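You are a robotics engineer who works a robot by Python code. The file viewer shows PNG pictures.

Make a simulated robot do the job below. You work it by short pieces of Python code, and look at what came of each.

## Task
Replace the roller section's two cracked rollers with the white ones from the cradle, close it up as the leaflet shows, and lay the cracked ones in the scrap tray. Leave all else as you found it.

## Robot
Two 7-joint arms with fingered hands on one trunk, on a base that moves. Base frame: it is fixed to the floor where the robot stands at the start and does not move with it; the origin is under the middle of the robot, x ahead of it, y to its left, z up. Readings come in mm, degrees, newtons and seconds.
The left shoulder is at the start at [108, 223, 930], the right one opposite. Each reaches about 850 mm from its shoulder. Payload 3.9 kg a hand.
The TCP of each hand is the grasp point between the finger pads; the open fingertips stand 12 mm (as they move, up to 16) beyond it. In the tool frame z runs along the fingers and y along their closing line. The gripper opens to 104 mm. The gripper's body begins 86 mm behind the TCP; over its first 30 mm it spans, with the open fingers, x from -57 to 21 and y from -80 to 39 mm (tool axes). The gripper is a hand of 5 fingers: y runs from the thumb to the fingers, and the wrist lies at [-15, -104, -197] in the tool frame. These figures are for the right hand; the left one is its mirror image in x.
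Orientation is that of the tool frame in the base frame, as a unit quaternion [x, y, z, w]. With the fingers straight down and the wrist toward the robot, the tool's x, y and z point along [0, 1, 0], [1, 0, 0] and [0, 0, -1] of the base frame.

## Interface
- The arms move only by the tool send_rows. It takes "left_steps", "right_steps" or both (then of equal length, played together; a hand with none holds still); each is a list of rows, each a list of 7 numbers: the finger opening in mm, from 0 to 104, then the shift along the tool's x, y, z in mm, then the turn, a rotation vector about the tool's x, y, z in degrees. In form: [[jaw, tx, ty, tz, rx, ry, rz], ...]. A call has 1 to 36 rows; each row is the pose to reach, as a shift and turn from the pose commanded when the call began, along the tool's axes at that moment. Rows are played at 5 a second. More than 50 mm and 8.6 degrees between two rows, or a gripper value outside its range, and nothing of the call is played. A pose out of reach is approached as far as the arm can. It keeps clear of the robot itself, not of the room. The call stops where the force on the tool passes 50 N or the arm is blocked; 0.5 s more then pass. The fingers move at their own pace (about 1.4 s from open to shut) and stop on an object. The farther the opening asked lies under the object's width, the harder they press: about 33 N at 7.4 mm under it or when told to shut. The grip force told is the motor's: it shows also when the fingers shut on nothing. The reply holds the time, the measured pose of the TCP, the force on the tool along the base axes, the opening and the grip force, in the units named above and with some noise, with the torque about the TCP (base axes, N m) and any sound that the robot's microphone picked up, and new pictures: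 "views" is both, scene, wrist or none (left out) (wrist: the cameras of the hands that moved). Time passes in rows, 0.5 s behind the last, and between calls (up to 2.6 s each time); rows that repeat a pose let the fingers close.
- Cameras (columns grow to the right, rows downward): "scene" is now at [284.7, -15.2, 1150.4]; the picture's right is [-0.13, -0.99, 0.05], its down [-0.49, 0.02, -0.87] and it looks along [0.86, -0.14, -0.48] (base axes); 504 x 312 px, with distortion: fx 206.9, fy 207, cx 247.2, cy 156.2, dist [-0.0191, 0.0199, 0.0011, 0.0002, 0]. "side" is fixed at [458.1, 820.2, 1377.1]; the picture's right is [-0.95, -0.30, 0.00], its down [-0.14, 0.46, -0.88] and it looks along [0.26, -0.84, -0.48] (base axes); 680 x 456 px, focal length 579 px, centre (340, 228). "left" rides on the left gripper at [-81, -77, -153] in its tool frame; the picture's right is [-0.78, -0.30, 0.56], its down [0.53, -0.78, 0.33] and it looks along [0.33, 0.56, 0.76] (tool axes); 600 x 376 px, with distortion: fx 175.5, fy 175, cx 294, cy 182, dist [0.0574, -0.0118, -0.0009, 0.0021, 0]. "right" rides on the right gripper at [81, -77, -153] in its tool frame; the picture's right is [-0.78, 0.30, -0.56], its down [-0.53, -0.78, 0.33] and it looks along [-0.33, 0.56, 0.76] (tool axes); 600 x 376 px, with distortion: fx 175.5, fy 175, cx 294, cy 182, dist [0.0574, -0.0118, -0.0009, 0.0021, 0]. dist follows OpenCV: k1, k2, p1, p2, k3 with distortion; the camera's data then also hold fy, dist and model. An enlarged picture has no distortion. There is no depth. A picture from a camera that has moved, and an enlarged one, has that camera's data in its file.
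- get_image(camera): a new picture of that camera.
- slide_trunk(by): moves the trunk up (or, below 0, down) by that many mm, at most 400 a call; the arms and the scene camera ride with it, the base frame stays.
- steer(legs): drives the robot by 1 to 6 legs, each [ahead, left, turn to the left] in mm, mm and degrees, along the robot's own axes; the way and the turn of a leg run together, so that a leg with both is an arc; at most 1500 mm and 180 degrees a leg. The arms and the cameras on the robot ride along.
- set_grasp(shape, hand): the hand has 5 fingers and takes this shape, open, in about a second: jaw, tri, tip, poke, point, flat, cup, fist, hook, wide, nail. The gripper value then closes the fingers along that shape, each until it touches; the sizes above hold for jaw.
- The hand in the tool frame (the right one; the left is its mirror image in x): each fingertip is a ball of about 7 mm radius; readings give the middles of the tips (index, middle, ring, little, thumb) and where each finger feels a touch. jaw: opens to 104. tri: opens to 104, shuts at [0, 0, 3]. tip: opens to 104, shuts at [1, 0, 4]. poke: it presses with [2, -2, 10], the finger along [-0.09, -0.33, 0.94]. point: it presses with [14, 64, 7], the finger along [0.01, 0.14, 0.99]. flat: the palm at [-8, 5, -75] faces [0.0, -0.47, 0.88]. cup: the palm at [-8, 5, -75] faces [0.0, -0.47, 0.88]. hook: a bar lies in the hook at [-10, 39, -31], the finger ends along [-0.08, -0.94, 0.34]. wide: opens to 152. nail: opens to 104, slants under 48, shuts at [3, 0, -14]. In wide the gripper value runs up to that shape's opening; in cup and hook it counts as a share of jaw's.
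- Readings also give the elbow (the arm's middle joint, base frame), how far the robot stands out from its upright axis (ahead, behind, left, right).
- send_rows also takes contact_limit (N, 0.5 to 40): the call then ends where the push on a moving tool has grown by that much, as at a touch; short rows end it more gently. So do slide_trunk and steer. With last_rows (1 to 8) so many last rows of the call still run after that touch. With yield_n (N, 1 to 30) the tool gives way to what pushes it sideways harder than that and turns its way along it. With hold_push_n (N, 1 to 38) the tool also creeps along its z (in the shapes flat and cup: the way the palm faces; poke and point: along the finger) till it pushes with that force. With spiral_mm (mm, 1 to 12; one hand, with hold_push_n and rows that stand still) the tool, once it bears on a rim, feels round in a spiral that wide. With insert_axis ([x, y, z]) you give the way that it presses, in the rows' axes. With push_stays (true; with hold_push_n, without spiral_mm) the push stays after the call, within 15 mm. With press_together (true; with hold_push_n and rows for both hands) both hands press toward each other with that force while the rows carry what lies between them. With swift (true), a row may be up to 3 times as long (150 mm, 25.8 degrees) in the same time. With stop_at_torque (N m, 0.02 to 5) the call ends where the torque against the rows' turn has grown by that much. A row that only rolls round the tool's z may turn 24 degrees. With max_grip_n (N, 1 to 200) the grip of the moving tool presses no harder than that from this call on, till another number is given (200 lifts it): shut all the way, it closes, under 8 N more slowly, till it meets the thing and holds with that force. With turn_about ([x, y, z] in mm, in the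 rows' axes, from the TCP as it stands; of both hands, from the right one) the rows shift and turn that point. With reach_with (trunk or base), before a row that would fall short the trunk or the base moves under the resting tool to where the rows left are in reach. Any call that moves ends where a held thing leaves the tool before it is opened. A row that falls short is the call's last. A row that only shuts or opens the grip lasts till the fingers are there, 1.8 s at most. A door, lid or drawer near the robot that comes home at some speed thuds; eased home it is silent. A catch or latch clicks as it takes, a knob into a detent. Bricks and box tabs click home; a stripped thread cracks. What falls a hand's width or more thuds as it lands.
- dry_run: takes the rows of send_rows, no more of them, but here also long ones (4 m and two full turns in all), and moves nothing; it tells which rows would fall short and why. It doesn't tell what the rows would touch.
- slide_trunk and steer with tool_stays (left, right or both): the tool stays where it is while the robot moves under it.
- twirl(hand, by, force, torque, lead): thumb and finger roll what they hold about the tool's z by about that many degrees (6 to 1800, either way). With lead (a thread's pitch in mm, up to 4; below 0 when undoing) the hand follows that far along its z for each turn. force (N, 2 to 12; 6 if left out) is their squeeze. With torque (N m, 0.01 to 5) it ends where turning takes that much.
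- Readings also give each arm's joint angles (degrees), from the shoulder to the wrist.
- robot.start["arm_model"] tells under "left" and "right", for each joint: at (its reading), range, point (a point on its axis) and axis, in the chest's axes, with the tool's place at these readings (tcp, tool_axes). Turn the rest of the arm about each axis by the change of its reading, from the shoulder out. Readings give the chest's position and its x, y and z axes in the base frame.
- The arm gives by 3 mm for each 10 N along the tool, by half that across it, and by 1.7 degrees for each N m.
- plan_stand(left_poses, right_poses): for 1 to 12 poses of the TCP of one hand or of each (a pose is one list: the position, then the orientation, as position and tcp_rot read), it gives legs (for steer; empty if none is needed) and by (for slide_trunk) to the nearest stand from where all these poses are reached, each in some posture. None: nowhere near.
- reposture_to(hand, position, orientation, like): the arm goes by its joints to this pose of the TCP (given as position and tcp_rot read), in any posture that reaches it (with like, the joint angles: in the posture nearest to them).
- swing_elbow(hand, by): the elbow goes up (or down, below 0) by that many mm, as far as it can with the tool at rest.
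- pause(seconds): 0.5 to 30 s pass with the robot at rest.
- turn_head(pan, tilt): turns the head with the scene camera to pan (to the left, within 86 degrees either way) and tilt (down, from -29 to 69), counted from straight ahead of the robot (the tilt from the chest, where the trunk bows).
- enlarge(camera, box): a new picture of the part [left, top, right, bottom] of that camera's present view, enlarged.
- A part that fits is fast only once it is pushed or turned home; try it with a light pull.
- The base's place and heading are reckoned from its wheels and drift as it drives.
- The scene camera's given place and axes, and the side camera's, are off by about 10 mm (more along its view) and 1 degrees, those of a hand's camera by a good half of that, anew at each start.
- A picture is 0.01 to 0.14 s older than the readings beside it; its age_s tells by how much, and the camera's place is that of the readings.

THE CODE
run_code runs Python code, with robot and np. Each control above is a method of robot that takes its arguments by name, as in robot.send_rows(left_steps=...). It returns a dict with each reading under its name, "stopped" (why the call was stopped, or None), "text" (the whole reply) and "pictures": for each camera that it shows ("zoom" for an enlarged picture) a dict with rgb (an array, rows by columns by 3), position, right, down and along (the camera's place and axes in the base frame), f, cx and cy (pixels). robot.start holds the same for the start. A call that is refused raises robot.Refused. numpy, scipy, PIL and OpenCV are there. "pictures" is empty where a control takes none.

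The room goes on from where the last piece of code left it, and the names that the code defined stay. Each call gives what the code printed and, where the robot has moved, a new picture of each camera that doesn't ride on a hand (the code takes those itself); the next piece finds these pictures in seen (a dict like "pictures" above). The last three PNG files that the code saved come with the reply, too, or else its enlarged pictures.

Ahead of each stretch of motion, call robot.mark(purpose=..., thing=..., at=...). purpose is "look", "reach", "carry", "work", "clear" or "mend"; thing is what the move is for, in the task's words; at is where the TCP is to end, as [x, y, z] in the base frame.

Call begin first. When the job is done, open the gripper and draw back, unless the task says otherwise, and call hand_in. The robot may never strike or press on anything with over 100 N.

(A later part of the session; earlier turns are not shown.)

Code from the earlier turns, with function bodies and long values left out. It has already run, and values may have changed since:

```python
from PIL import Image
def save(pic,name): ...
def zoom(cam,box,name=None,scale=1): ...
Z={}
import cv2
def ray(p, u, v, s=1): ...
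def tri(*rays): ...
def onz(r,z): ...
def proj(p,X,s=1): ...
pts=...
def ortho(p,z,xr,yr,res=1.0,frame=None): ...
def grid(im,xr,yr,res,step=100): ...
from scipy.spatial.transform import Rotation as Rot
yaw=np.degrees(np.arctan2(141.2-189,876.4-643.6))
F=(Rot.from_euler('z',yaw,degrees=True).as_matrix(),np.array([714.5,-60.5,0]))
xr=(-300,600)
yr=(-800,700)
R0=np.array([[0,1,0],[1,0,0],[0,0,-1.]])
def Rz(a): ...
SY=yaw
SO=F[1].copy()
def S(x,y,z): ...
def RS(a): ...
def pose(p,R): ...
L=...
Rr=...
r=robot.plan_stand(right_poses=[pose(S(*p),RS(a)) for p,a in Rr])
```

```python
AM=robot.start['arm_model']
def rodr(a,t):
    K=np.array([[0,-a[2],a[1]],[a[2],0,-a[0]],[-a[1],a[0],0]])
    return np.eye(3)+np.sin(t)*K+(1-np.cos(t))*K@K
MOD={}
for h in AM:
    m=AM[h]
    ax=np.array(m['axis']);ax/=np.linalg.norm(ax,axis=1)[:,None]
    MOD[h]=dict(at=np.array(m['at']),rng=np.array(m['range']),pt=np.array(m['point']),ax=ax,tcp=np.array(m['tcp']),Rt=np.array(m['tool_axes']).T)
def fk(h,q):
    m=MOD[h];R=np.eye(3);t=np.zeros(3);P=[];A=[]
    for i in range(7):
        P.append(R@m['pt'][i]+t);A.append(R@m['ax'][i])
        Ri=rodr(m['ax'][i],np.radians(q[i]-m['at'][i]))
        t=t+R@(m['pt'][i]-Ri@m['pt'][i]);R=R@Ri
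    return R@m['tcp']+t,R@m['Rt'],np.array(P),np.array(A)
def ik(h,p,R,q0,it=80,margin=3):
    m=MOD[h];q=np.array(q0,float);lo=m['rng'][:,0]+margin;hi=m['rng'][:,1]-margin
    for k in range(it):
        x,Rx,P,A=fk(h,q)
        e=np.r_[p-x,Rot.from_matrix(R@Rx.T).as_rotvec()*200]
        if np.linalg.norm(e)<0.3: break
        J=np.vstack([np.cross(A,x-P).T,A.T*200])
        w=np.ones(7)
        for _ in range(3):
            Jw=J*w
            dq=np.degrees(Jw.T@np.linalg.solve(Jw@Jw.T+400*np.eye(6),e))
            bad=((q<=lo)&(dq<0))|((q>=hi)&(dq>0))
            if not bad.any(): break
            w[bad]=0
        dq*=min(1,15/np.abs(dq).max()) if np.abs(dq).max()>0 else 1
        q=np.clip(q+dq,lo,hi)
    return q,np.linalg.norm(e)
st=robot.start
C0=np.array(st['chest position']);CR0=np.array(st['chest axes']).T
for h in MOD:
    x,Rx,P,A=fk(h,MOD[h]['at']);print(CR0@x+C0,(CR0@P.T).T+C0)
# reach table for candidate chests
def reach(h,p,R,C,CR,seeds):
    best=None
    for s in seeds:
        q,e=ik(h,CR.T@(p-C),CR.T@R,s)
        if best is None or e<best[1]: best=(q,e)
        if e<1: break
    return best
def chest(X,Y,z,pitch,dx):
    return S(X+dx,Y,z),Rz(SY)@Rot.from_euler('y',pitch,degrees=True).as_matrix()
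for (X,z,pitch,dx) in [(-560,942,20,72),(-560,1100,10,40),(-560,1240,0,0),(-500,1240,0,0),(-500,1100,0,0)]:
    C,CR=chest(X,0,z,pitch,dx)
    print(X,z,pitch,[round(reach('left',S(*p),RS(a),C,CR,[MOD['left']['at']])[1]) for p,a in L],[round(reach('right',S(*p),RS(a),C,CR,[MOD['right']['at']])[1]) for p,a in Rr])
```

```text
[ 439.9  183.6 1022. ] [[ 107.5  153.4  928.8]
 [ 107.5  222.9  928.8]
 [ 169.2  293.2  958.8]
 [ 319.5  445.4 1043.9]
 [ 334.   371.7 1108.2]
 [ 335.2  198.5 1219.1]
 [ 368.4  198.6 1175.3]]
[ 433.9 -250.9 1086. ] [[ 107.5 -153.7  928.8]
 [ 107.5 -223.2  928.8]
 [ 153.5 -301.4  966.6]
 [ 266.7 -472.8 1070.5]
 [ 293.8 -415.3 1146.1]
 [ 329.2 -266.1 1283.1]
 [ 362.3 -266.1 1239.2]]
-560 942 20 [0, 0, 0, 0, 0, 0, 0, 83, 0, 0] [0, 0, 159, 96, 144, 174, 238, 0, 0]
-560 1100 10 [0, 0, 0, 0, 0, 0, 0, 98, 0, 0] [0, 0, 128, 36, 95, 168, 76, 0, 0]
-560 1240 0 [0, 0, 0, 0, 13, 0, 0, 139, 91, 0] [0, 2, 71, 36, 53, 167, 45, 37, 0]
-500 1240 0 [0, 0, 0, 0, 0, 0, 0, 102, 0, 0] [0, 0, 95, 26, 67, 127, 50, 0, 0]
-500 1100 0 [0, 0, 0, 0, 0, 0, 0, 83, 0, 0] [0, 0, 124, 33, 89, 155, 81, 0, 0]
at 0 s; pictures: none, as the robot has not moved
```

```python
def yawscan(h,p,C,CR,seed,margin=3):
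    out={}
    q0,e=ik(h,CR.T@(p-C),CR.T@RS(0 if h=='right' else -30),seed,it=150)
    for sgn in (1,-1):
        q=q0.copy()
        for a in range(0 if h=='right' else -30,sgn*181,sgn*15):
            q,e=ik(h,CR.T@(p-C),CR.T@RS(a),q,it=60,margin=margin)
            out[a]=e
    return [a for a in sorted(out) if out[a]<1.5]
def rng(l): return (l[0],l[-1],len(l)) if l else None
qflip=MOD['right']['at']+np.array([0,0,0,0,180,-2*115.29,180])
print(fk('right',qflip)[:2],fk('right',MOD['right']['at'])[:2])
for (X,z,pitch,dx) in [(-560,942,20,72),(-520,1100,10,40),(-500,1240,0,0)]:
    C,CR=chest(X,0,z,pitch,dx)
    print('stand',X,z,pitch)
    for p in [(-119,-230,900),(119,-230,900),(0,-230,895),(0,25,880),(0,-125,880),(300,-400,880),(0,-400,840),(200,0,860)]:
        pm=(p[0],-p[1],p[2])
        print(p,'R',rng(yawscan('right',S(*p),C,CR,MOD['right']['at'])),'Rflip',rng(yawscan('right',S(*p),C,CR,qflip)),'Lmirror',rng(yawscan('left',S(*pm),C,CR,MOD['left']['at'])))
```

```text
(array([ 288.9, -250.5,  261. ]), array([[-0. ,  0.9,  0.3],
       [ 1. ,  0. , -0. ],
       [-0. ,  0.3, -0.9]])) (array([ 288.9, -250.5,  261. ]), array([[-0. ,  0.9,  0.3],
       [ 1. ,  0. ,  0. ],
       [-0. ,  0.3, -0.9]]))
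stand -560 942 20
(-119, -230, 900) R (-180, 45, 16) Rflip (-105, 180, 20) Lmirror (-180, 105, 20)
(119, -230, 900) R (-105, 15, 9) Rflip (-105, 90, 14) Lmirror (-90, 105, 14)
(0, -230, 895) R (-120, 30, 11) Rflip (-120, 150, 19) Lmirror (-150, 120, 19)
(0, 25, 880) R (-90, 60, 11) Rflip (-90, 150, 17) Lmirror (-150, 90, 17)
(0, -125, 880) R (-120, 45, 12) Rflip (-120, 165, 20) Lmirror (-165, 120, 20)
(300, -400, 880) R None Rflip None Lmirror None
(0, -400, 840) R (-135, 0, 10) Rflip (-135, 120, 18) Lmirror (-120, 135, 18)
(200, 0, 860) R (-30, 15, 4) Rflip (-30, 45, 6) Lmirror (-45, 30, 6)
stand -520 1100 10
(-119, -230, 900) R (-180, 45, 11) Rflip (-75, 180, 13) Lmirror (-180, 75, 13)
(119, -230, 900) R (-120, 15, 10) Rflip (-120, 105, 16) Lmirror (-105, 120, 16)
(0, -230, 895) R (-180, 30, 15) Rflip (-120, 180, 21) Lmirror (-180, 120, 21)
(0, 25, 880) R (-180, 60, 17) Rflip (-105, 180, 20) Lmirror (-180, 105, 20)
(0, -125, 880) R (-180, 45, 16) Rflip (-120, 180, 21) Lmirror (-180, 120, 21)
(300, -400, 880) R None Rflip None Lmirror None
(0, -400, 840) R (-180, 15, 14) Rflip (-150, 180, 23) Lmirror (-180, 150, 23)
(200, 0, 860) R (-45, 30, 6) Rflip (-45, 60, 8) Lmirror (-60, 45, 8)
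stand -500 1240 0
(-119, -230, 900) R (-180, 45, 16) Rflip (-75, 180, 18) Lmirror (-180, 75, 18)
(119, -230, 900) R (-105, 15, 9) Rflip (-105, 90, 14) Lmirror (-90, 105, 14)
(0, -230, 895) R (-180, 30, 15) Rflip (-120, 180, 21) Lmirror (-180, 120, 21)
(0, 25, 880) R (-105, 60, 12) Rflip (-105, 150, 18) Lmirror (-150, 105, 18)
(0, -125, 880) R (-180, 45, 16) Rflip (-105, 180, 20) Lmirror (-180, 105, 20)
(300, -400, 880) R None Rflip None Lmirror None
(0, -400, 840) R (-180, 15, 14) Rflip (-150, 135, 20) Lmirror (-135, 150, 20)
(200, 0, 860) R (-15, 15, 3) Rflip (-15, 30, 4) Lmirror (-30, 15, 4)
at 0 s; pictures: none, as the robot has not moved
```

```python
robot.mark(purpose='reach',thing='roller section',at=[685,133,1021])
r=robot.slide_trunk(by=150,tool_stays='both')
print(r['text'])
```

```text
t: 2.9
left_position: [442.1, 183.0, 1022.0]
left_tcp_rot: [0.707, 0.707, -0.001, -0.001]
left_wrist_force: [0.1, 0.6, 0.0]
left_wrist_torque: [-0.03, 0.05, 0.02]
left_grip_width: 103.6
left_grasp_force: 0.1
left_shape: jaw
left_fingertips: [[-6.2, 57.7, 3.3], [10.9, 59.8, 4.8], [28.2, 60.3, 0.1], [43.4, 57.4, -19.0], [-0.7, -59.1, 1.9]]
left_joint angles: [103.0, 53.8, -74.5, 126.5, 71.0, -93.0, 69.9]
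left_elbow: [247.7, 476.1, 1140.2]
right_position: [438.0, -252.8, 1084.0]
right_tcp_rot: [0.707, 0.707, 0.0, -0.001]
right_wrist_force: [0.3, -0.1, 0.2]
right_wrist_torque: [-0.02, 0.0, -0.01]
right_grip_width: 103.7
right_grasp_force: 0.0
right_shape: jaw
right_fingertips: [[6.1, 58.3, 3.1], [-11.7, 59.0, 4.7], [-27.8, 59.0, 0.2], [-43.1, 56.9, -19.0], [-0.3, -59.4, 1.8]]
right_joint angles: [118.0, 63.8, -79.8, 121.2, -96.9, 90.8, -123.3]
right_elbow: [186.0, -509.2, 1171.2]
trunk travel left (down, up): [-225.0, 166.0]
robot x, y, heading: [-0.5, 2.0, 0.3]
stands out: [518.0, 404.0, 545.0, 578.0]
chest position: [-0.4, -0.4, 1109.7]
chest axes: [[0.995, 0.0, -0.1002], [0.0, 1.0, 0.0003], [0.1002, -0.0003, 0.995]]
head pan, tilt: [-8.0, 8.8]
at 3 s; pictures: scene, side
```

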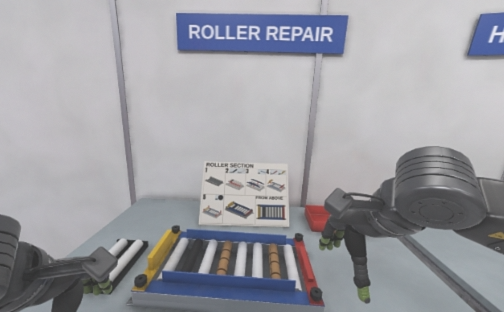

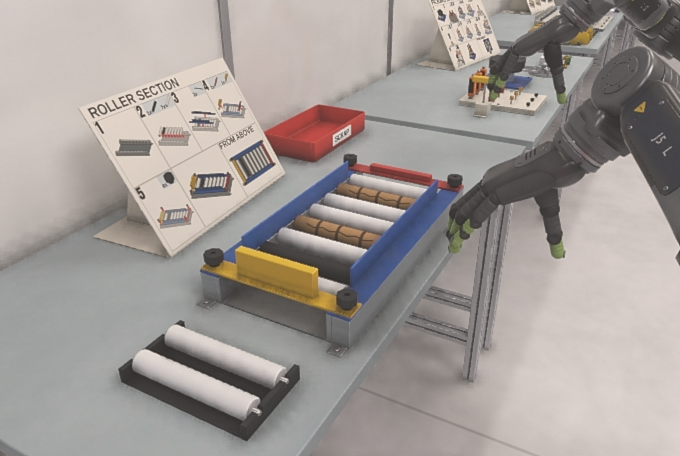

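```python
tgt=S(-465,0,0); print(tgt)
robot.mark(purpose='reach',thing='roller section',at=[728,124,1021])
r=robot.steer(legs=[[float(tgt[0])+0.5,float(tgt[1])-2,SY-0.3]])
print(r['text'])
r=robot.turn_head(pan=0,tilt=42)
print(r['text'])
```

```text
[259.  33.   0.]
t: 5.3
left_position: [730.8, 97.8, 1020.6]
left_tcp_rot: [0.773, 0.634, 0.0, -0.001]
left_wrist_force: [0.2, -0.9, 0.4]
left_wrist_torque: [-0.01, -0.01, -0.01]
left_grip_width: 103.6
left_grasp_force: 0.0
left_shape: jaw
left_fingertips: [[-6.2, 57.7, 3.3], [10.9, 59.8, 4.8], [28.2, 60.3, 0.1], [43.4, 57.4, -19.0], [-0.7, -59.1, 1.9]]
left_joint angles: [103.0, 53.7, -74.5, 126.3, 71.0, -92.9, 69.7]
left_elbow: [590.9, 424.6, 1140.3]
right_position: [640.0, -325.8, 1085.0]
right_tcp_rot: [0.773, 0.634, -0.002, -0.002]
right_wrist_force: [-0.2, -0.2, -1.0]
right_wrist_torque: [0.0, -0.02, 0.01]
right_grip_width: 103.7
right_grasp_force: 0.0
right_shape: jaw
right_fingertips: [[6.1, 58.3, 3.1], [-11.7, 59.0, 4.7], [-27.8, 59.0, 0.2], [-43.1, 56.9, -19.0], [-0.3, -59.4, 1.8]]
right_joint angles: [118.1, 63.7, -79.8, 121.1, -96.9, 90.8, -123.2]
right_elbow: [345.0, -530.0, 1171.4]
trunk travel left (down, up): [-226.0, 166.0]
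robot x, y, heading: [259.2, 3.7, -11.0]
stands out: [520.0, 404.0, 545.0, 578.0]
chest position: [261.6, 4.7, 1110.7]
chest axes: [[0.9756, -0.1953, -0.1009], [0.1963, 0.9805, 0.0003], [0.0988, -0.0201, 0.9949]]
head pan, tilt: [-8.0, 8.8]
t: 6.7
left_position: [728.5, 99.8, 1021.2]
left_tcp_rot: [0.773, 0.634, 0.0, 0.0]
left_wrist_force: [0.0, 0.1, 0.7]
left_wrist_torque: [0.03, 0.03, 0.0]
left_grip_width: 103.6
left_grasp_force: 0.0
left_shape: jaw
left_fingertips: [[-6.2, 57.7, 3.3], [10.9, 59.8, 4.8], [28.2, 60.3, 0.1], [43.4, 57.4, -19.0], [-0.7, -59.1, 1.9]]
left_joint angles: [103.0, 53.8, -74.5, 126.4, 71.0, -92.9, 69.8]
left_elbow: [593.6, 425.0, 1139.4]
right_position: [638.8, -325.8, 1085.0]
right_tcp_rot: [0.773, 0.634, -0.001, -0.001]
right_wrist_force: [0.1, 0.4, 0.3]
right_wrist_torque: [-0.05, 0.01, 0.01]
right_grip_width: 103.7
right_grasp_force: 0.0
right_shape: jaw
right_fingertips: [[6.1, 58.3, 3.1], [-11.7, 59.0, 4.7], [-27.8, 59.0, 0.2], [-43.1, 56.9, -19.0], [-0.3, -59.4, 1.8]]
right_joint angles: [118.1, 63.8, -79.8, 121.1, -96.9, 90.8, -123.3]
right_elbow: [345.2, -528.2, 1170.0]
trunk travel left (down, up): [-226.0, 166.0]
robot x, y, heading: [259.2, 3.8, -11.0]
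stands out: [519.0, 404.0, 545.0, 578.0]
chest position: [259.4, 4.9, 1109.9]
chest axes: [[0.9756, -0.1952, -0.1], [0.1962, 0.9806, 0.0003], [0.098, -0.0199, 0.995]]
head pan, tilt: [-0.1, 41.9]
at 7 s; pictures: scene, side
```

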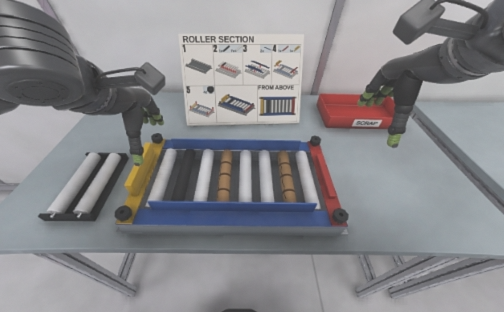

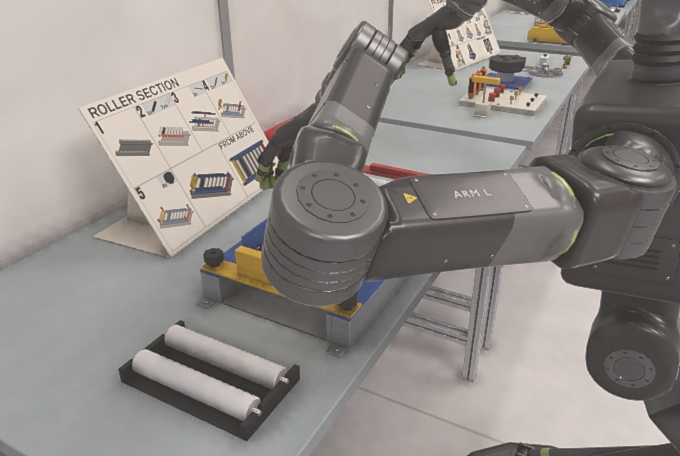

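```python
last=r
Z['s1']=robot.get_image(camera='scene')['pictures']['scene']
Z['s1L']=zoom('scene',[100,125,200,240],'a.png',2.5)
Z['s1R']=zoom('scene',[270,125,370,240],'b.png',2.5)
ims=[]
for h in ['left','right']:
    r=robot.get_image(camera=h); Z[h+'1']=r['pictures'][h]; ims.append(Z[h+'1']['rgb'])
print(r.keys())
Image.fromarray(np.vstack(ims)).resize((900,1128),Image.LANCZOS).save('c.png')
```

```text
dict_keys(['stopped', 'text', 'taken', 'pictures'])
at 7 s; pictures: a.png, b.png, c.png
```

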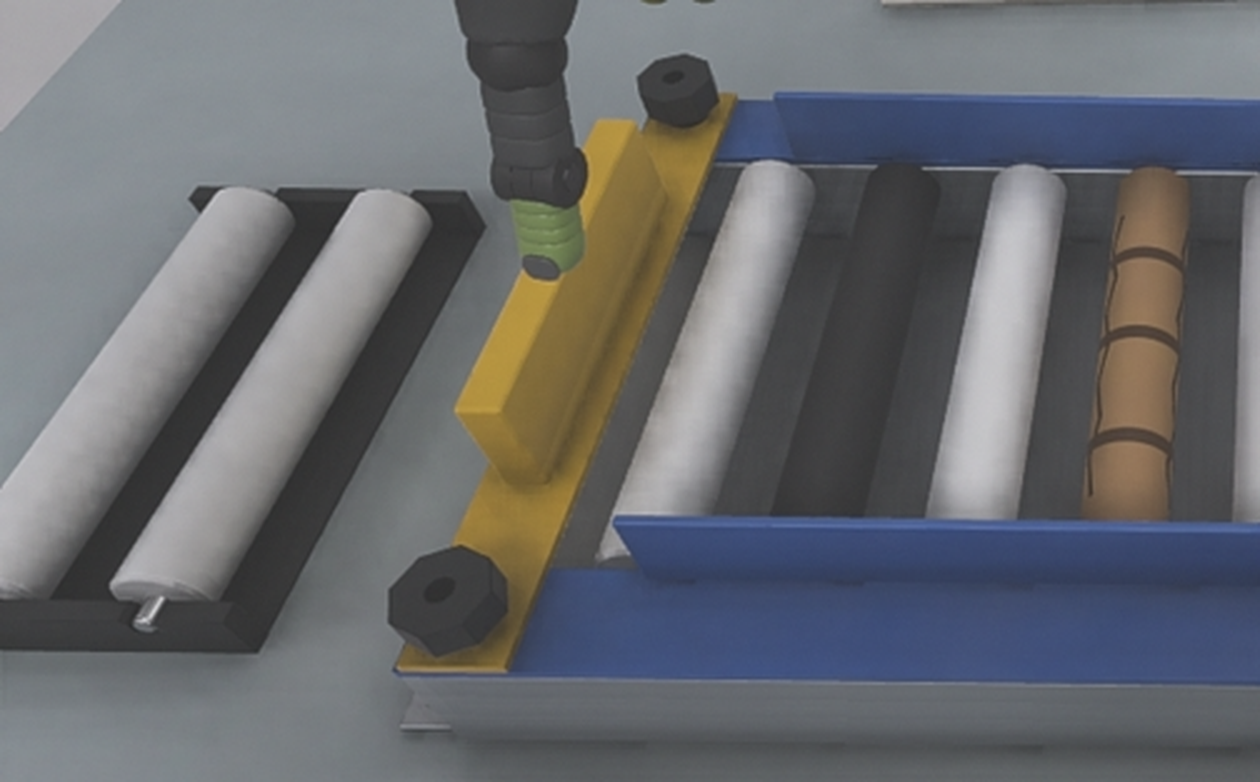

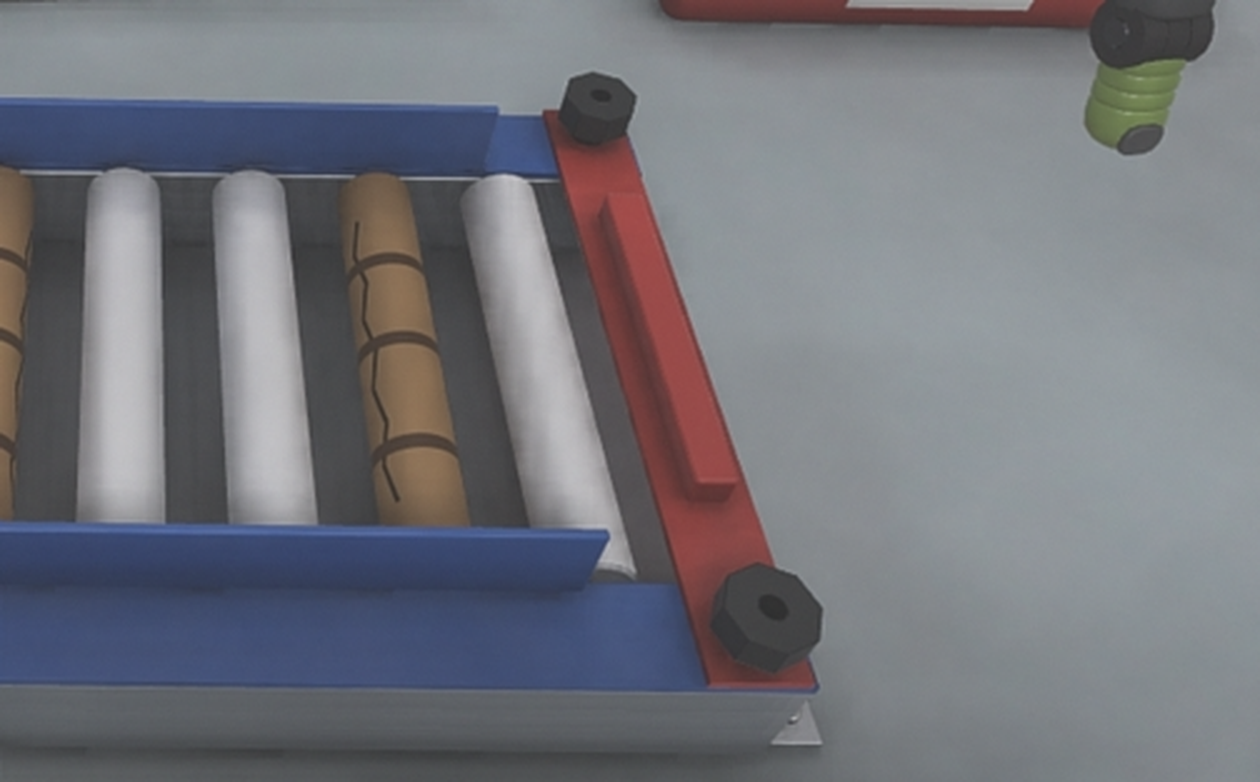

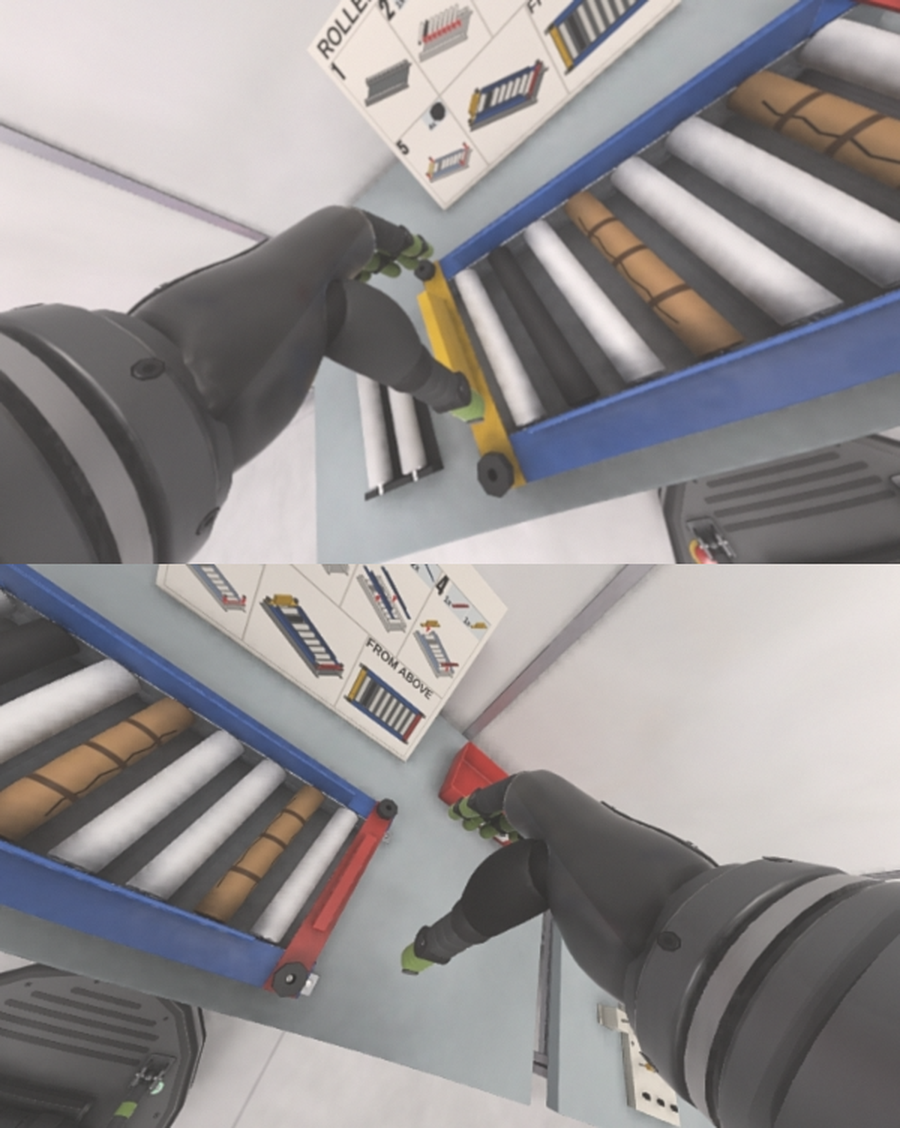

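```python
Z['l1a']=zoom('left',[220,120,380,220],'a.png',2)
Z['l1b']=zoom('left',[235,245,395,345],'b.png',2)
Z['r1a']=zoom('right',[160,210,320,310],'c.png',2)
Z['r1b']=zoom('right',[200,110,360,210])
```

```text
at 7 s; pictures: a.png, b.png, c.png
```

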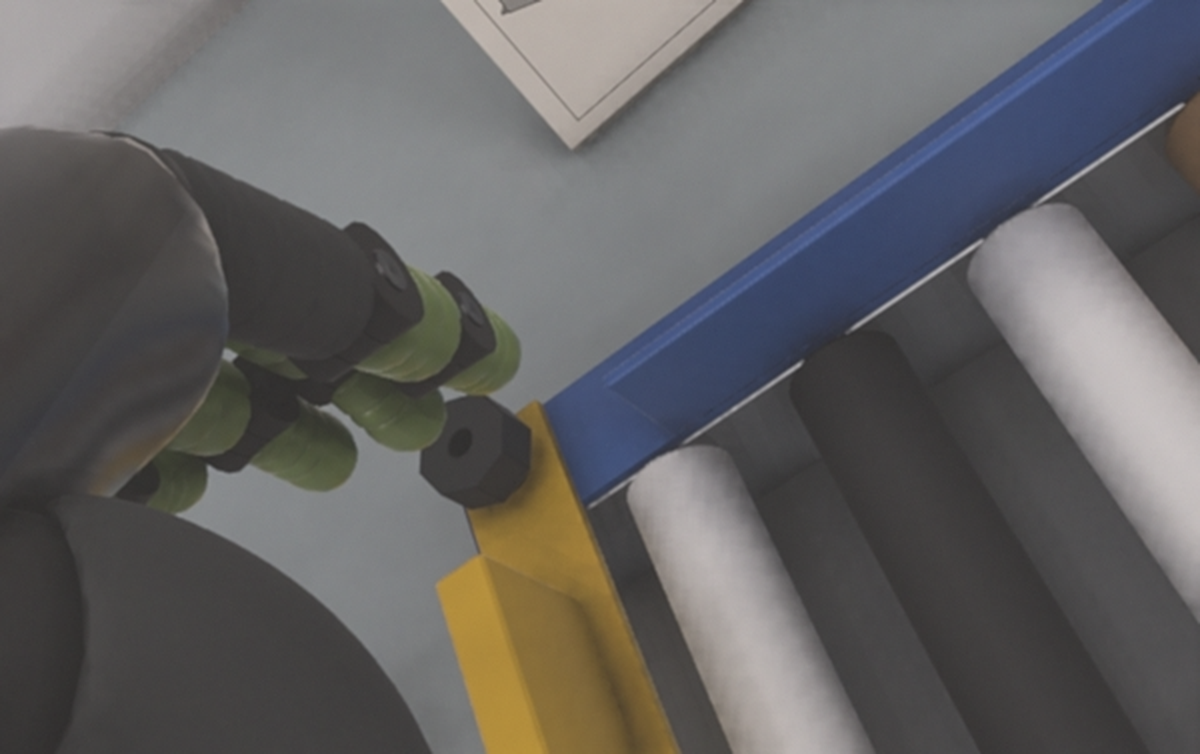

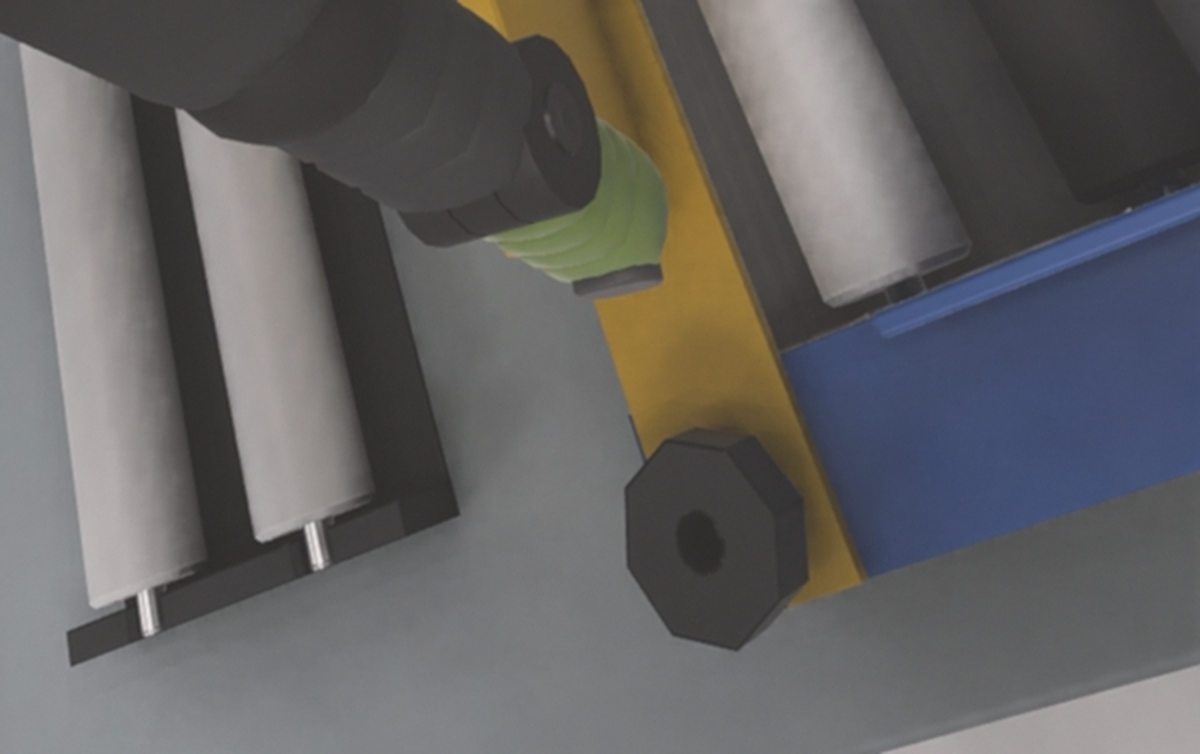

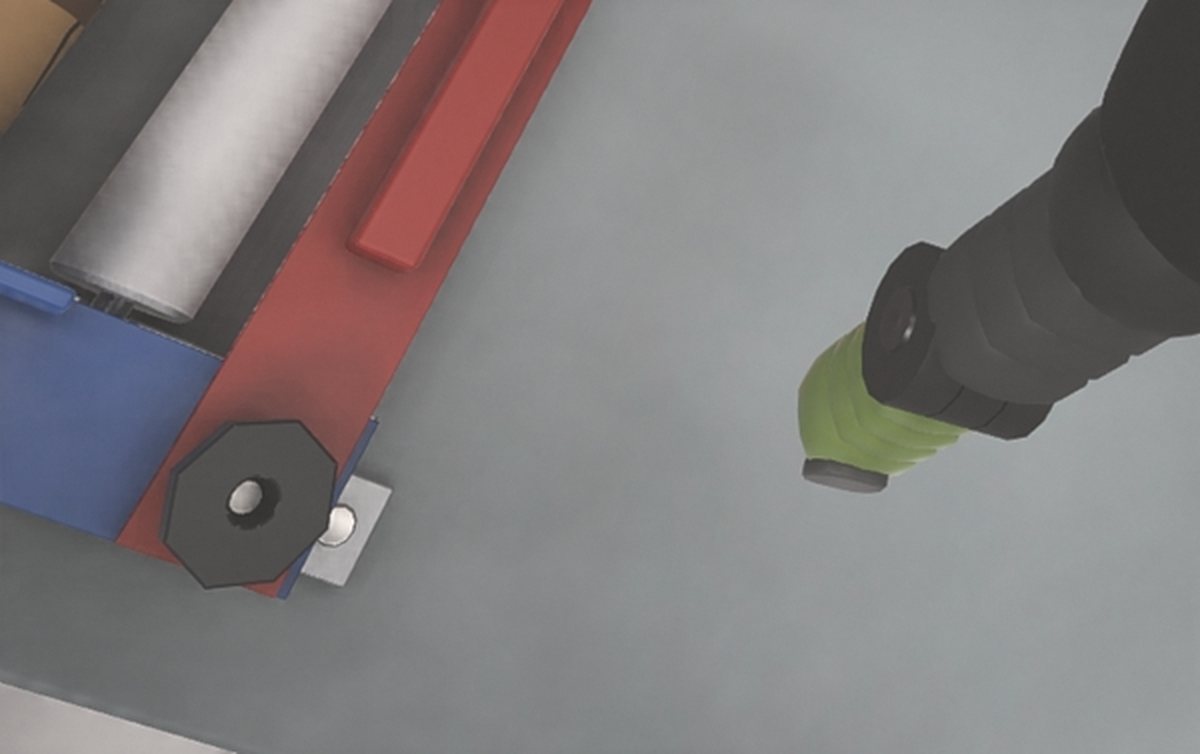

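```python
def show(p,name,s=2,marks=None):
    im=np.array(Image.fromarray(p['rgb']).resize((int(p['rgb'].shape[1]*s),int(p['rgb'].shape[0]*s)),Image.LANCZOS))
    if marks is not None:
        for X in marks:
            u,v=proj(p,X,s)
            if abs(u)<1e4 and abs(v)<1e4: cv2.drawMarker(im,(int(round(u)),int(round(v))),(255,0,255),cv2.MARKER_CROSS,12,1)
    Image.fromarray(im).save(name)
def tcp(r,h): return np.array(r[h+'_position'],float),Rot.from_quat(r[h+'_tcp_rot']).as_matrix()
def tips(r,h):
    p,R=tcp(r,h); return np.array(r[h+'_fingertips'])@R.T+p
show(Z['r1b'],'a.png',2,tips(last,'right'))
Z['s1T']=zoom('scene',[340,75,424,155]); show(Z['s1T'],'b.png',2,tips(last,'right'))
Z['s1U']=zoom('scene',[105,95,189,175]); show(Z['s1U'],'c.png',2,tips(last,'left'))
```

```text
at 7 s; pictures: a.png, b.png, c.png
```

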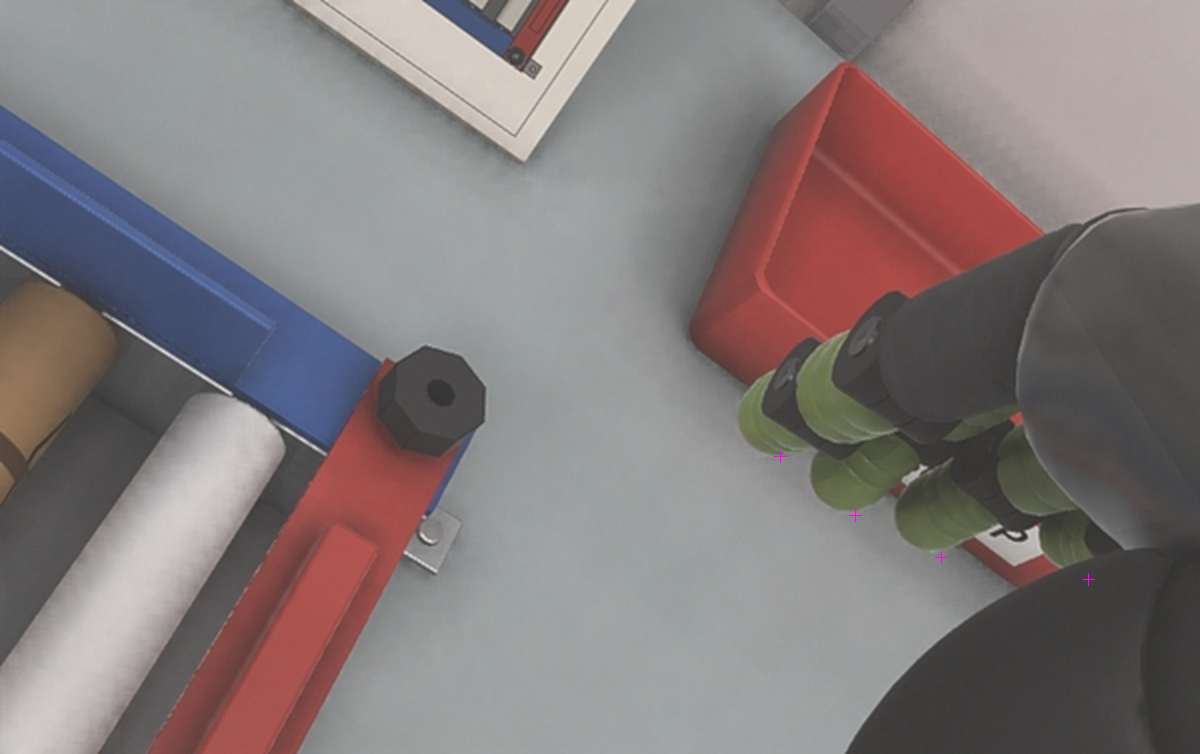

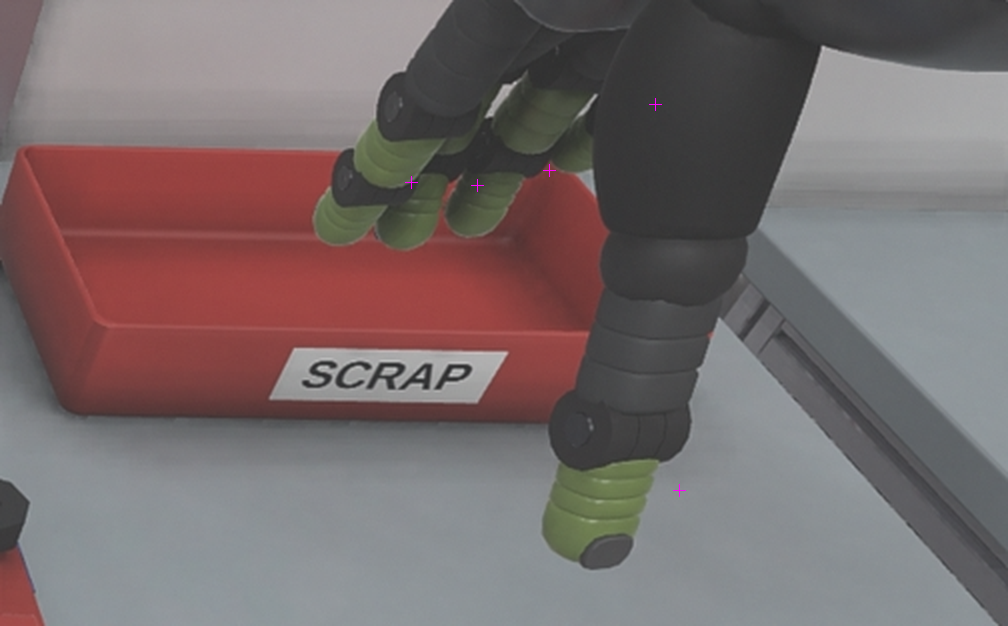

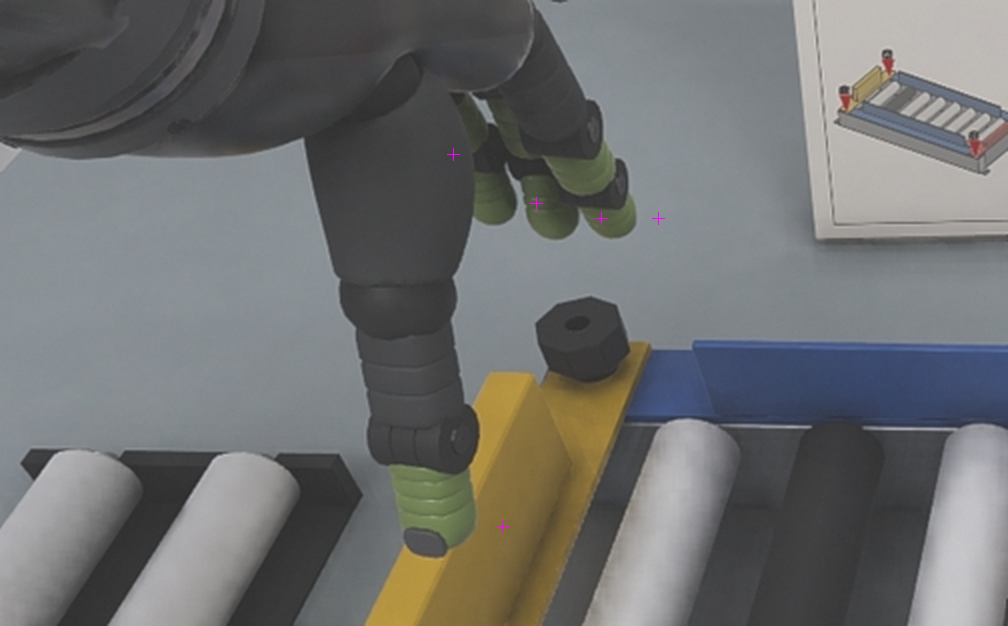

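```python
for n in ['s1','s1L','s1R','s1T','s1U','left1','l1a','l1b','right1','r1a','r1b']:
    print(n,np.round(Z[n]['position'],2).tolist(),np.round(Z[n]['along'],4).tolist())
from scipy.optimize import least_squares
OBS=[] # (pic, point, u,v,scale,sigma px in scaled picture)
def add(pic,s,d,sig=2.0):
    for k,uv in d.items(): OBS.append((pic,k,uv[0],uv[1],s,uv[2] if len(uv)>2 else sig))
for k,v in pts.items():
    for n,u,w,s in v: OBS.append((n,k,u,w,s,2.0 if k[0]=='k' else 3.5))
add('s1L',2.5,dict(kNL=(440,590),kFL=(672,77),yNLtop=(397,667),yNRtop=(506,668),yFRtop=(737,94),bNL=(613,522,3.5),bFL=(775,96,3.5),ax1=(144,622),crad1=(259,652),footNL=(402,729),ybNL=(456,410),ybNR=(499,411),ybFL=(598,119),ybFR=(634,120),leafL=(882,4)))
add('s1R',2.5,dict(kNR=(773,607),kFR=(601,95),rNL=(709,683),rNR=(815,685),rFL=(544,112),bNR=(608,537,3.5),bFR=(498,110,3.5),footNR=(821,743)))
add('l1a',2,dict(kFL=(460,443),yFRtop=(537,401),leafL=(572,149),ybFL=(438,584),ybFR=(483,554),bFL=(606,384,3.5)))
add('l1b',2,dict(kNL=(700,542),yNRtop=(862,580),ax1=(319,566,3),ax2=(150,632,3),crad1=(458,515),bNL=(886,337,3.5)))
add('r1a',2,dict(kNR=(252,503),rNL=(117,542),rNR=(277,598),footNR=(344,586),bNR=(62,315,3.5)))
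add('r1b',2,dict(kFR=(440,392),rFL=(388,359),bFR=(272,330,3.5)))
add('sL',2,dict(ybNL=(381,196),ybNR=(423,198),ybFL=(569,46),ybFR=(603,49),yFRtop=(695,87)),3)
add('dY',1.6,dict(ybNL=(699,219),ybNR=(728,188),ybFL=(264,88),ybFR=(298,62)),3)
add('sR',2,dict(rNL=(583,477),rNR=(697,489),rFL=(397,77),footNR=(712,613)),3)
add('dR',1.6,dict(rNL=(932,372),rNR=(969,328)),3)
KNOWN={}
tl=tips(last,'left');tr=tips(last,'right')
for i in range(5): KNOWN['L1_%d'%i]=tl[i];KNOWN['R1_%d'%i]=tr[i]
add('s1T',2,{'R1_0':(338,221),'R1_1':(405,224),'R1_2':(471,211),'R1_4':(584,527,8)},4)
add('s1U',2,{'L1_0':(613,214),'L1_1':(555,215),'L1_2':(493,201),'L1_4':(438,518,8)},4)
add('r1b',2,{'R1_0':(768,420),'R1_1':(845,476),'R1_2':(930,516),'R1_3':(1068,541)},5)
add('l1a',2,{'L1_0':(490,358),'L1_1':(410,414),'L1_2':(322,456),'L1_3':(178,486)},5)
add('l1b',2,{'L1_4':(612,228,12)}); add('r1a',2,{'R1_4':(857,422,12)})
def camof(n): return {'s':'scene','d':'side','l':'left','r':'right'}[n[0]]
OLD={'sL','sR','sC','dY','dR','dC','s0','d0','left0','right0'}
def corr(p,off,drift=None):
    Rc=np.array([p['right'],p['down'],p['along']]).T
    U,_,Vt=np.linalg.svd(Rc);Rc=U@Vt
    pos=p['position']+Rc@off[:3]; Rc=Rc@Rot.from_rotvec(np.radians(off[3:6])).as_matrix()
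    if drift is not None:
        D=Rz(drift[2]); c=np.array([259,4,0.]); pos=D@(pos-c)+c+np.array([drift[0],drift[1],0]); Rc=D@Rc
    q=dict(p);q['position']=pos;q['right'],q['down'],q['along']=Rc.T
    return q
CAMS=['scene','left','right','side']
def solveBA(x0=None,verbose=True):
    names=sorted({o[1] for o in OBS if o[1] not in KNOWN})
    pics=sorted({o[0] for o in OBS})
    init=[]
    for k in names:
        rs=[ray(Z[o[0]],o[2],o[3],o[4]) for o in OBS if o[1]==k]
        init.append(tri(*rs)[0] if len(rs)>1 else onz(rs[0],880))
    n0=27+6*len(pics)
    x=np.r_[np.zeros(n0),np.ravel(init)]
    def unpack(x):
        off={c:x[6*i:6*i+6] for i,c in enumerate(CAMS)};dr=x[24:27]
        pn={n:x[27+6*i:33+6*i] for i,n in enumerate(pics)}
        P={k:x[n0+3*i:n0+3*i+3] for i,k in enumerate(names)}
        return off,dr,pn,P
    def res(x):
        off,dr,pn,P=unpack(x);out=[]
        cp={n:corr(Z[n],off[camof(n)]+pn[n],dr if (n in OLD or n[0]=='d') else None) for n in pics}
        for n,k,u,v,s,sg in OBS:
            out+=list((proj(cp[n],KNOWN[k] if k in KNOWN else P[k],s)-[u,v])/sg)
        for c in CAMS:
            f=0.6 if c in('left','right') else 1
            out+=list(off[c]/(np.array([8,8,12,.8,.8,.8])*f))
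        out+=list(dr/[8,8,.7])
        for n in pics: out+=list(pn[n]/(np.array([.5,.5,.5,.07,.07,.07])*(0.05 if n[0]=='d' else 1)))
        k4=[P[k] for k in('kNL','kFL','kNR','kFR')]
        out+=[(k[2]-k4[0][2])/.3 for k in k4[1:]]
        out+=list((k4[1]-k4[0]-k4[3]+k4[2])[:2]/.5)
        out+=[(k4[1]-k4[0])@(k4[2]-k4[0])/460/.5]
        for a,b in [('yNLtop','rNR'),('yNRtop','rNL'),('yFRtop','rFL'),('yNLtop','yFRtop'),('bNL','bNR'),('bFL','bFR'),('bNL','bFL'),('footNL','footNR')]:
            out+=[(P[a][2]-P[b][2])/.5]
        return np.array(out)
    sol=least_squares(res,x,loss='soft_l1',f_scale=1.5,x_scale='jac',max_nfev=40)
    off,dr,pn,P=unpack(sol.x)
    cov=np.linalg.pinv(sol.jac.T@sol.jac);sd=np.sqrt(np.diag(cov))
    if verbose:
        print('cost',sol.cost,len(sol.fun))
        for c in CAMS: print(c,np.round(off[c],2).tolist())
        print('drift',dr)
        for i,o in enumerate(OBS):
            e=sol.fun[2*i:2*i+2]
            if np.abs(e).max()>2: print('resid',o[:2],e*o[5])
    return off,dr,pn,P,{k:sd[n0+3*i:n0+3*i+3] for i,k in enumerate(names)}
OFF,DR,PN,P,SD=solveBA()
for k in P: print(k,P[k],SD[k])
```

```text
s1 [391.7, -21.1, 1306.0] [0.6608, -0.1336, -0.7386]
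s1L [391.7, -21.1, 1306.0] [0.6608, -0.1336, -0.7386]
s1R [391.7, -21.1, 1306.0] [0.6608, -0.1336, -0.7386]
s1T [391.7, -21.1, 1306.0] [0.6608, -0.1336, -0.7386]
s1U [391.7, -21.1, 1306.0] [0.6608, -0.1336, -0.7386]
left1 [639.3, 33.5, 1172.9] [0.6101, 0.2184, -0.7617]
l1a [639.3, 33.5, 1172.9] [0.6101, 0.2184, -0.7617]
l1b [639.3, 33.5, 1172.9] [0.6101, 0.2184, -0.7617]
right1 [579.3, -231.3, 1236.3] [0.4779, -0.4358, -0.7627]
r1a [579.3, -231.3, 1236.3] [0.4779, -0.4358, -0.7627]
r1b [579.3, -231.3, 1236.3] [0.4779, -0.4358, -0.7627]
cost 18.128464521162304 337
scene [11.23, 1.86, -4.29, 0.65, 0.62, -1.12]
left [-2.63, 6.58, 1.68, 0.07, 0.44, 0.01]
right [1.31, 4.99, -6.21, -0.37, -0.02, -0.01]
side [2.39, 1.67, -8.17, 0.05, -0.03, 0.33]
drift [-0.7  1.9  0.3]
ax1 [687.6 311.5 840.7] [1.6 2.  2.1]
ax2 [699.  371.6 840.7] [1.8 2.4 2.1]
bFL [852.6  89.4 909.6] [1.9 1.1 1.8]
bFR [ 780.8 -272.8  909.5] [1.8 1.4 1.8]
bNL [653.6 128.  909.7] [1.2 1.2 1.8]
bNR [ 581.8 -233.5  909.6] [1.1 1.4 1.8]
crad1 [681.1 282.3 820.1] [1.6 1.9 2.2]
crad2 [704.3 400.2 820.6] [1.9 2.5 2.3]
footNL [641.1 224.5 822.1] [1.4 1.6 2.2]
footNR [ 534.7 -318.4  822.2] [1.4 1.9 2.3]
kFL [882.6 135.3 900.2] [2.  1.2 1.8]
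kFR [ 791.6 -326.3  900.2] [1.9 1.5 1.8]
kNL [645.  181.9 900.2] [1.2 1.3 1.7]
kNR [ 554.  -279.8  900.2] [1.1 1.5 1.7]
leafL [1017.6   61.8  824.6] [11.5  1.9  9.5]
rFL [ 809.1 -313.2  877.3] [2.2 1.6 2. ]
rNL [ 542.9 -260.5  877.3] [1.1 1.5 1.9]
rNR [ 536.1 -294.2  877.3] [1.2 1.6 1.9]
yFRtop [893.7 115.6 877.4] [2.3 1.3 2. ]
yNLtop [633.4 201.3 877.4] [1.3 1.5 1.9]
yNRtop [627.3 167.9 877.2] [1.2 1.3 1.9]
ybFL [833.6 152.4 922.8] [1.8 1.2 1.8]
ybFR [830.3 137.9 923.2] [1.8 1.2 1.8]
ybNL [697.6 178.8 922.4] [1.4 1.4 1.8]
ybNR [694.4 164.5 923.3] [1.4 1.3 1.8]
at 7 s; pictures: none, as the robot has not moved
```

```python
def setframe():
    global SY,SO,F
    k={n:P[n] for n in('kNL','kFL','kNR','kFR')}
    SO=np.mean(list(k.values()),0);SO[2]=0
    d=(k['kNL']+k['kFL']-k['kNR']-k['kFR']); SY=np.degrees(np.arctan2(d[1],d[0]))-90
    F=(Rz(SY),SO)
setframe();print(SY,SO)
def toS(p): return Rz(SY).T@(np.array(p,float)-SO)
for k in P: print(k,toS(P[k]))
def C(n):
    if isinstance(n,str):
        return corr(Z[n],OFF[camof(n)]+PN.get(n,0),DR if (n in OLD or n[0]=='d') else None)
def px(n,u,v,s,z): return toS(onz(ray(C(n),u,v,s),z))
def tr2(*o):
    X,e=tri(*[ray(C(n),u,v,s) for n,u,v,s in o]); return toS(X),np.round(e,1)
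print('knob NR verts',[px('r1a',u,v,2,900.2) for u,v in [(232,422),(300,421),(337,462),(328,529),(276,581),(208,589),(170,548),(178,474)]])
print('knob NL verts',[px('l1b',u,v,2,900.2) for u,v in [(667,439),(731,449),(775,513),(778,598),(737,650),(673,635),(628,566),(626,488)]])
print('red block', tr2(('s1R',694,484,2.5),('r1a',357,243,2)),tr2(('s1R',735,484,2.5),('r1a',415,267,2)),tr2(('s1R',609,194,2.5),('r1b',339,523,2)),tr2(('s1R',641,194,2.5),('r1b',378,546,2)))
print('leafR',px('r1b',524,161,2,821),'leafL',px('l1a',572,149,2,821))
print('hole',px('r1a',226,497,2,900.2),px('r1a',279,510,2,900.2))
xr=(-220,300);yr=(-330,500)
Image.fromarray(grid(ortho(C('s1'),866,xr,yr,.7,F),xr,yr,.7,50)).save('a.png')
xr=(-160,160);yr=(-20,300)
a=grid(ortho(C('s1L'),866,xr,yr,.4,F),xr,yr,.4,50)
xr=(-160,160);yr=(-290,30)
b=grid(ortho(C('s1R'),866,xr,yr,.4,F),xr,yr,.4,50)
Image.fromarray(np.hstack([a,b])).save('b.png')
```

```text
-11.152511975384726 [718.3 -72.2   0. ]
ax1 [-104.4  370.5  840.7]
ax2 [-104.7  431.7  840.7]
bFL [100.6 184.5 909.6]
bFR [ 100.1 -184.7  909.5]
bNL [-102.2  183.9  909.7]
bNR [-102.7 -184.6  909.6]
crad1 [-105.   340.6  820.1]
crad2 [-105.1  460.8  820.6]
footNL [-133.1  276.2  822.1]
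footNR [-132.5 -277.   822.2]
kFL [121.1 235.3 900.2]
kFR [ 121.1 -235.1  900.2]
kNL [-121.1  235.2  900.2]
kNR [-121.1 -235.4  900.2]
leafL [267.7 189.4 824.6]
rFL [ 135.7 -218.8  877.3]
rNL [-135.7 -218.6  877.3]
rNR [-135.8 -253.   877.3]
yFRtop [135.7 218.2 877.4]
yNLtop [-136.2  251.9  877.4]
yNRtop [-135.7  218.   877.2]
ybFL [ 69.6 242.7 922.8]
ybFR [ 69.2 227.8 923.2]
ybNL [-68.9 242.3 922.4]
ybNR [-69.2 227.6 923.3]
knob NR verts [array([-109.3, -223.7,  900.2]), array([-104.8, -235.5,  900.2]), array([-109.2, -246.4,  900.2]), array([-120.7, -251.3,  900.2]), array([-131.8, -247. ,  900.2]), array([-136.5, -235.9,  900.2]), array([-132.3, -225.7,  900.2]), array([-120.7, -219.8,  900.2])]
knob NL verts [array([-104.9,  234.6,  900.2]), array([-109.7,  222.9,  900.2]), array([-120.6,  219.1,  900.2]), array([-131.8,  224.2,  900.2]), array([-136.7,  235.1,  900.2]), array([-132.1,  246.2,  900.2]), array([-120.8,  250.8,  900.2]), array([-109.7,  246.2,  900.2])]
red block (array([ -68.2, -228.7,  888.2]), array([0.2, 0.2])) (array([ -67.9, -243. ,  888.3]), array([0., 0.])) (array([  69.4, -229.4,  891.7]), array([0.2, 0.2])) (array([  69.1, -242.3,  892.4]), array([0., 0.]))
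leafR [ 297.4 -230.   821. ] leafL [271.6 190.3 821. ]
hole [-121.5 -230.1  900.2] [-120.5 -240.6  900.2]
at 7 s; pictures: a.png, b.png
```

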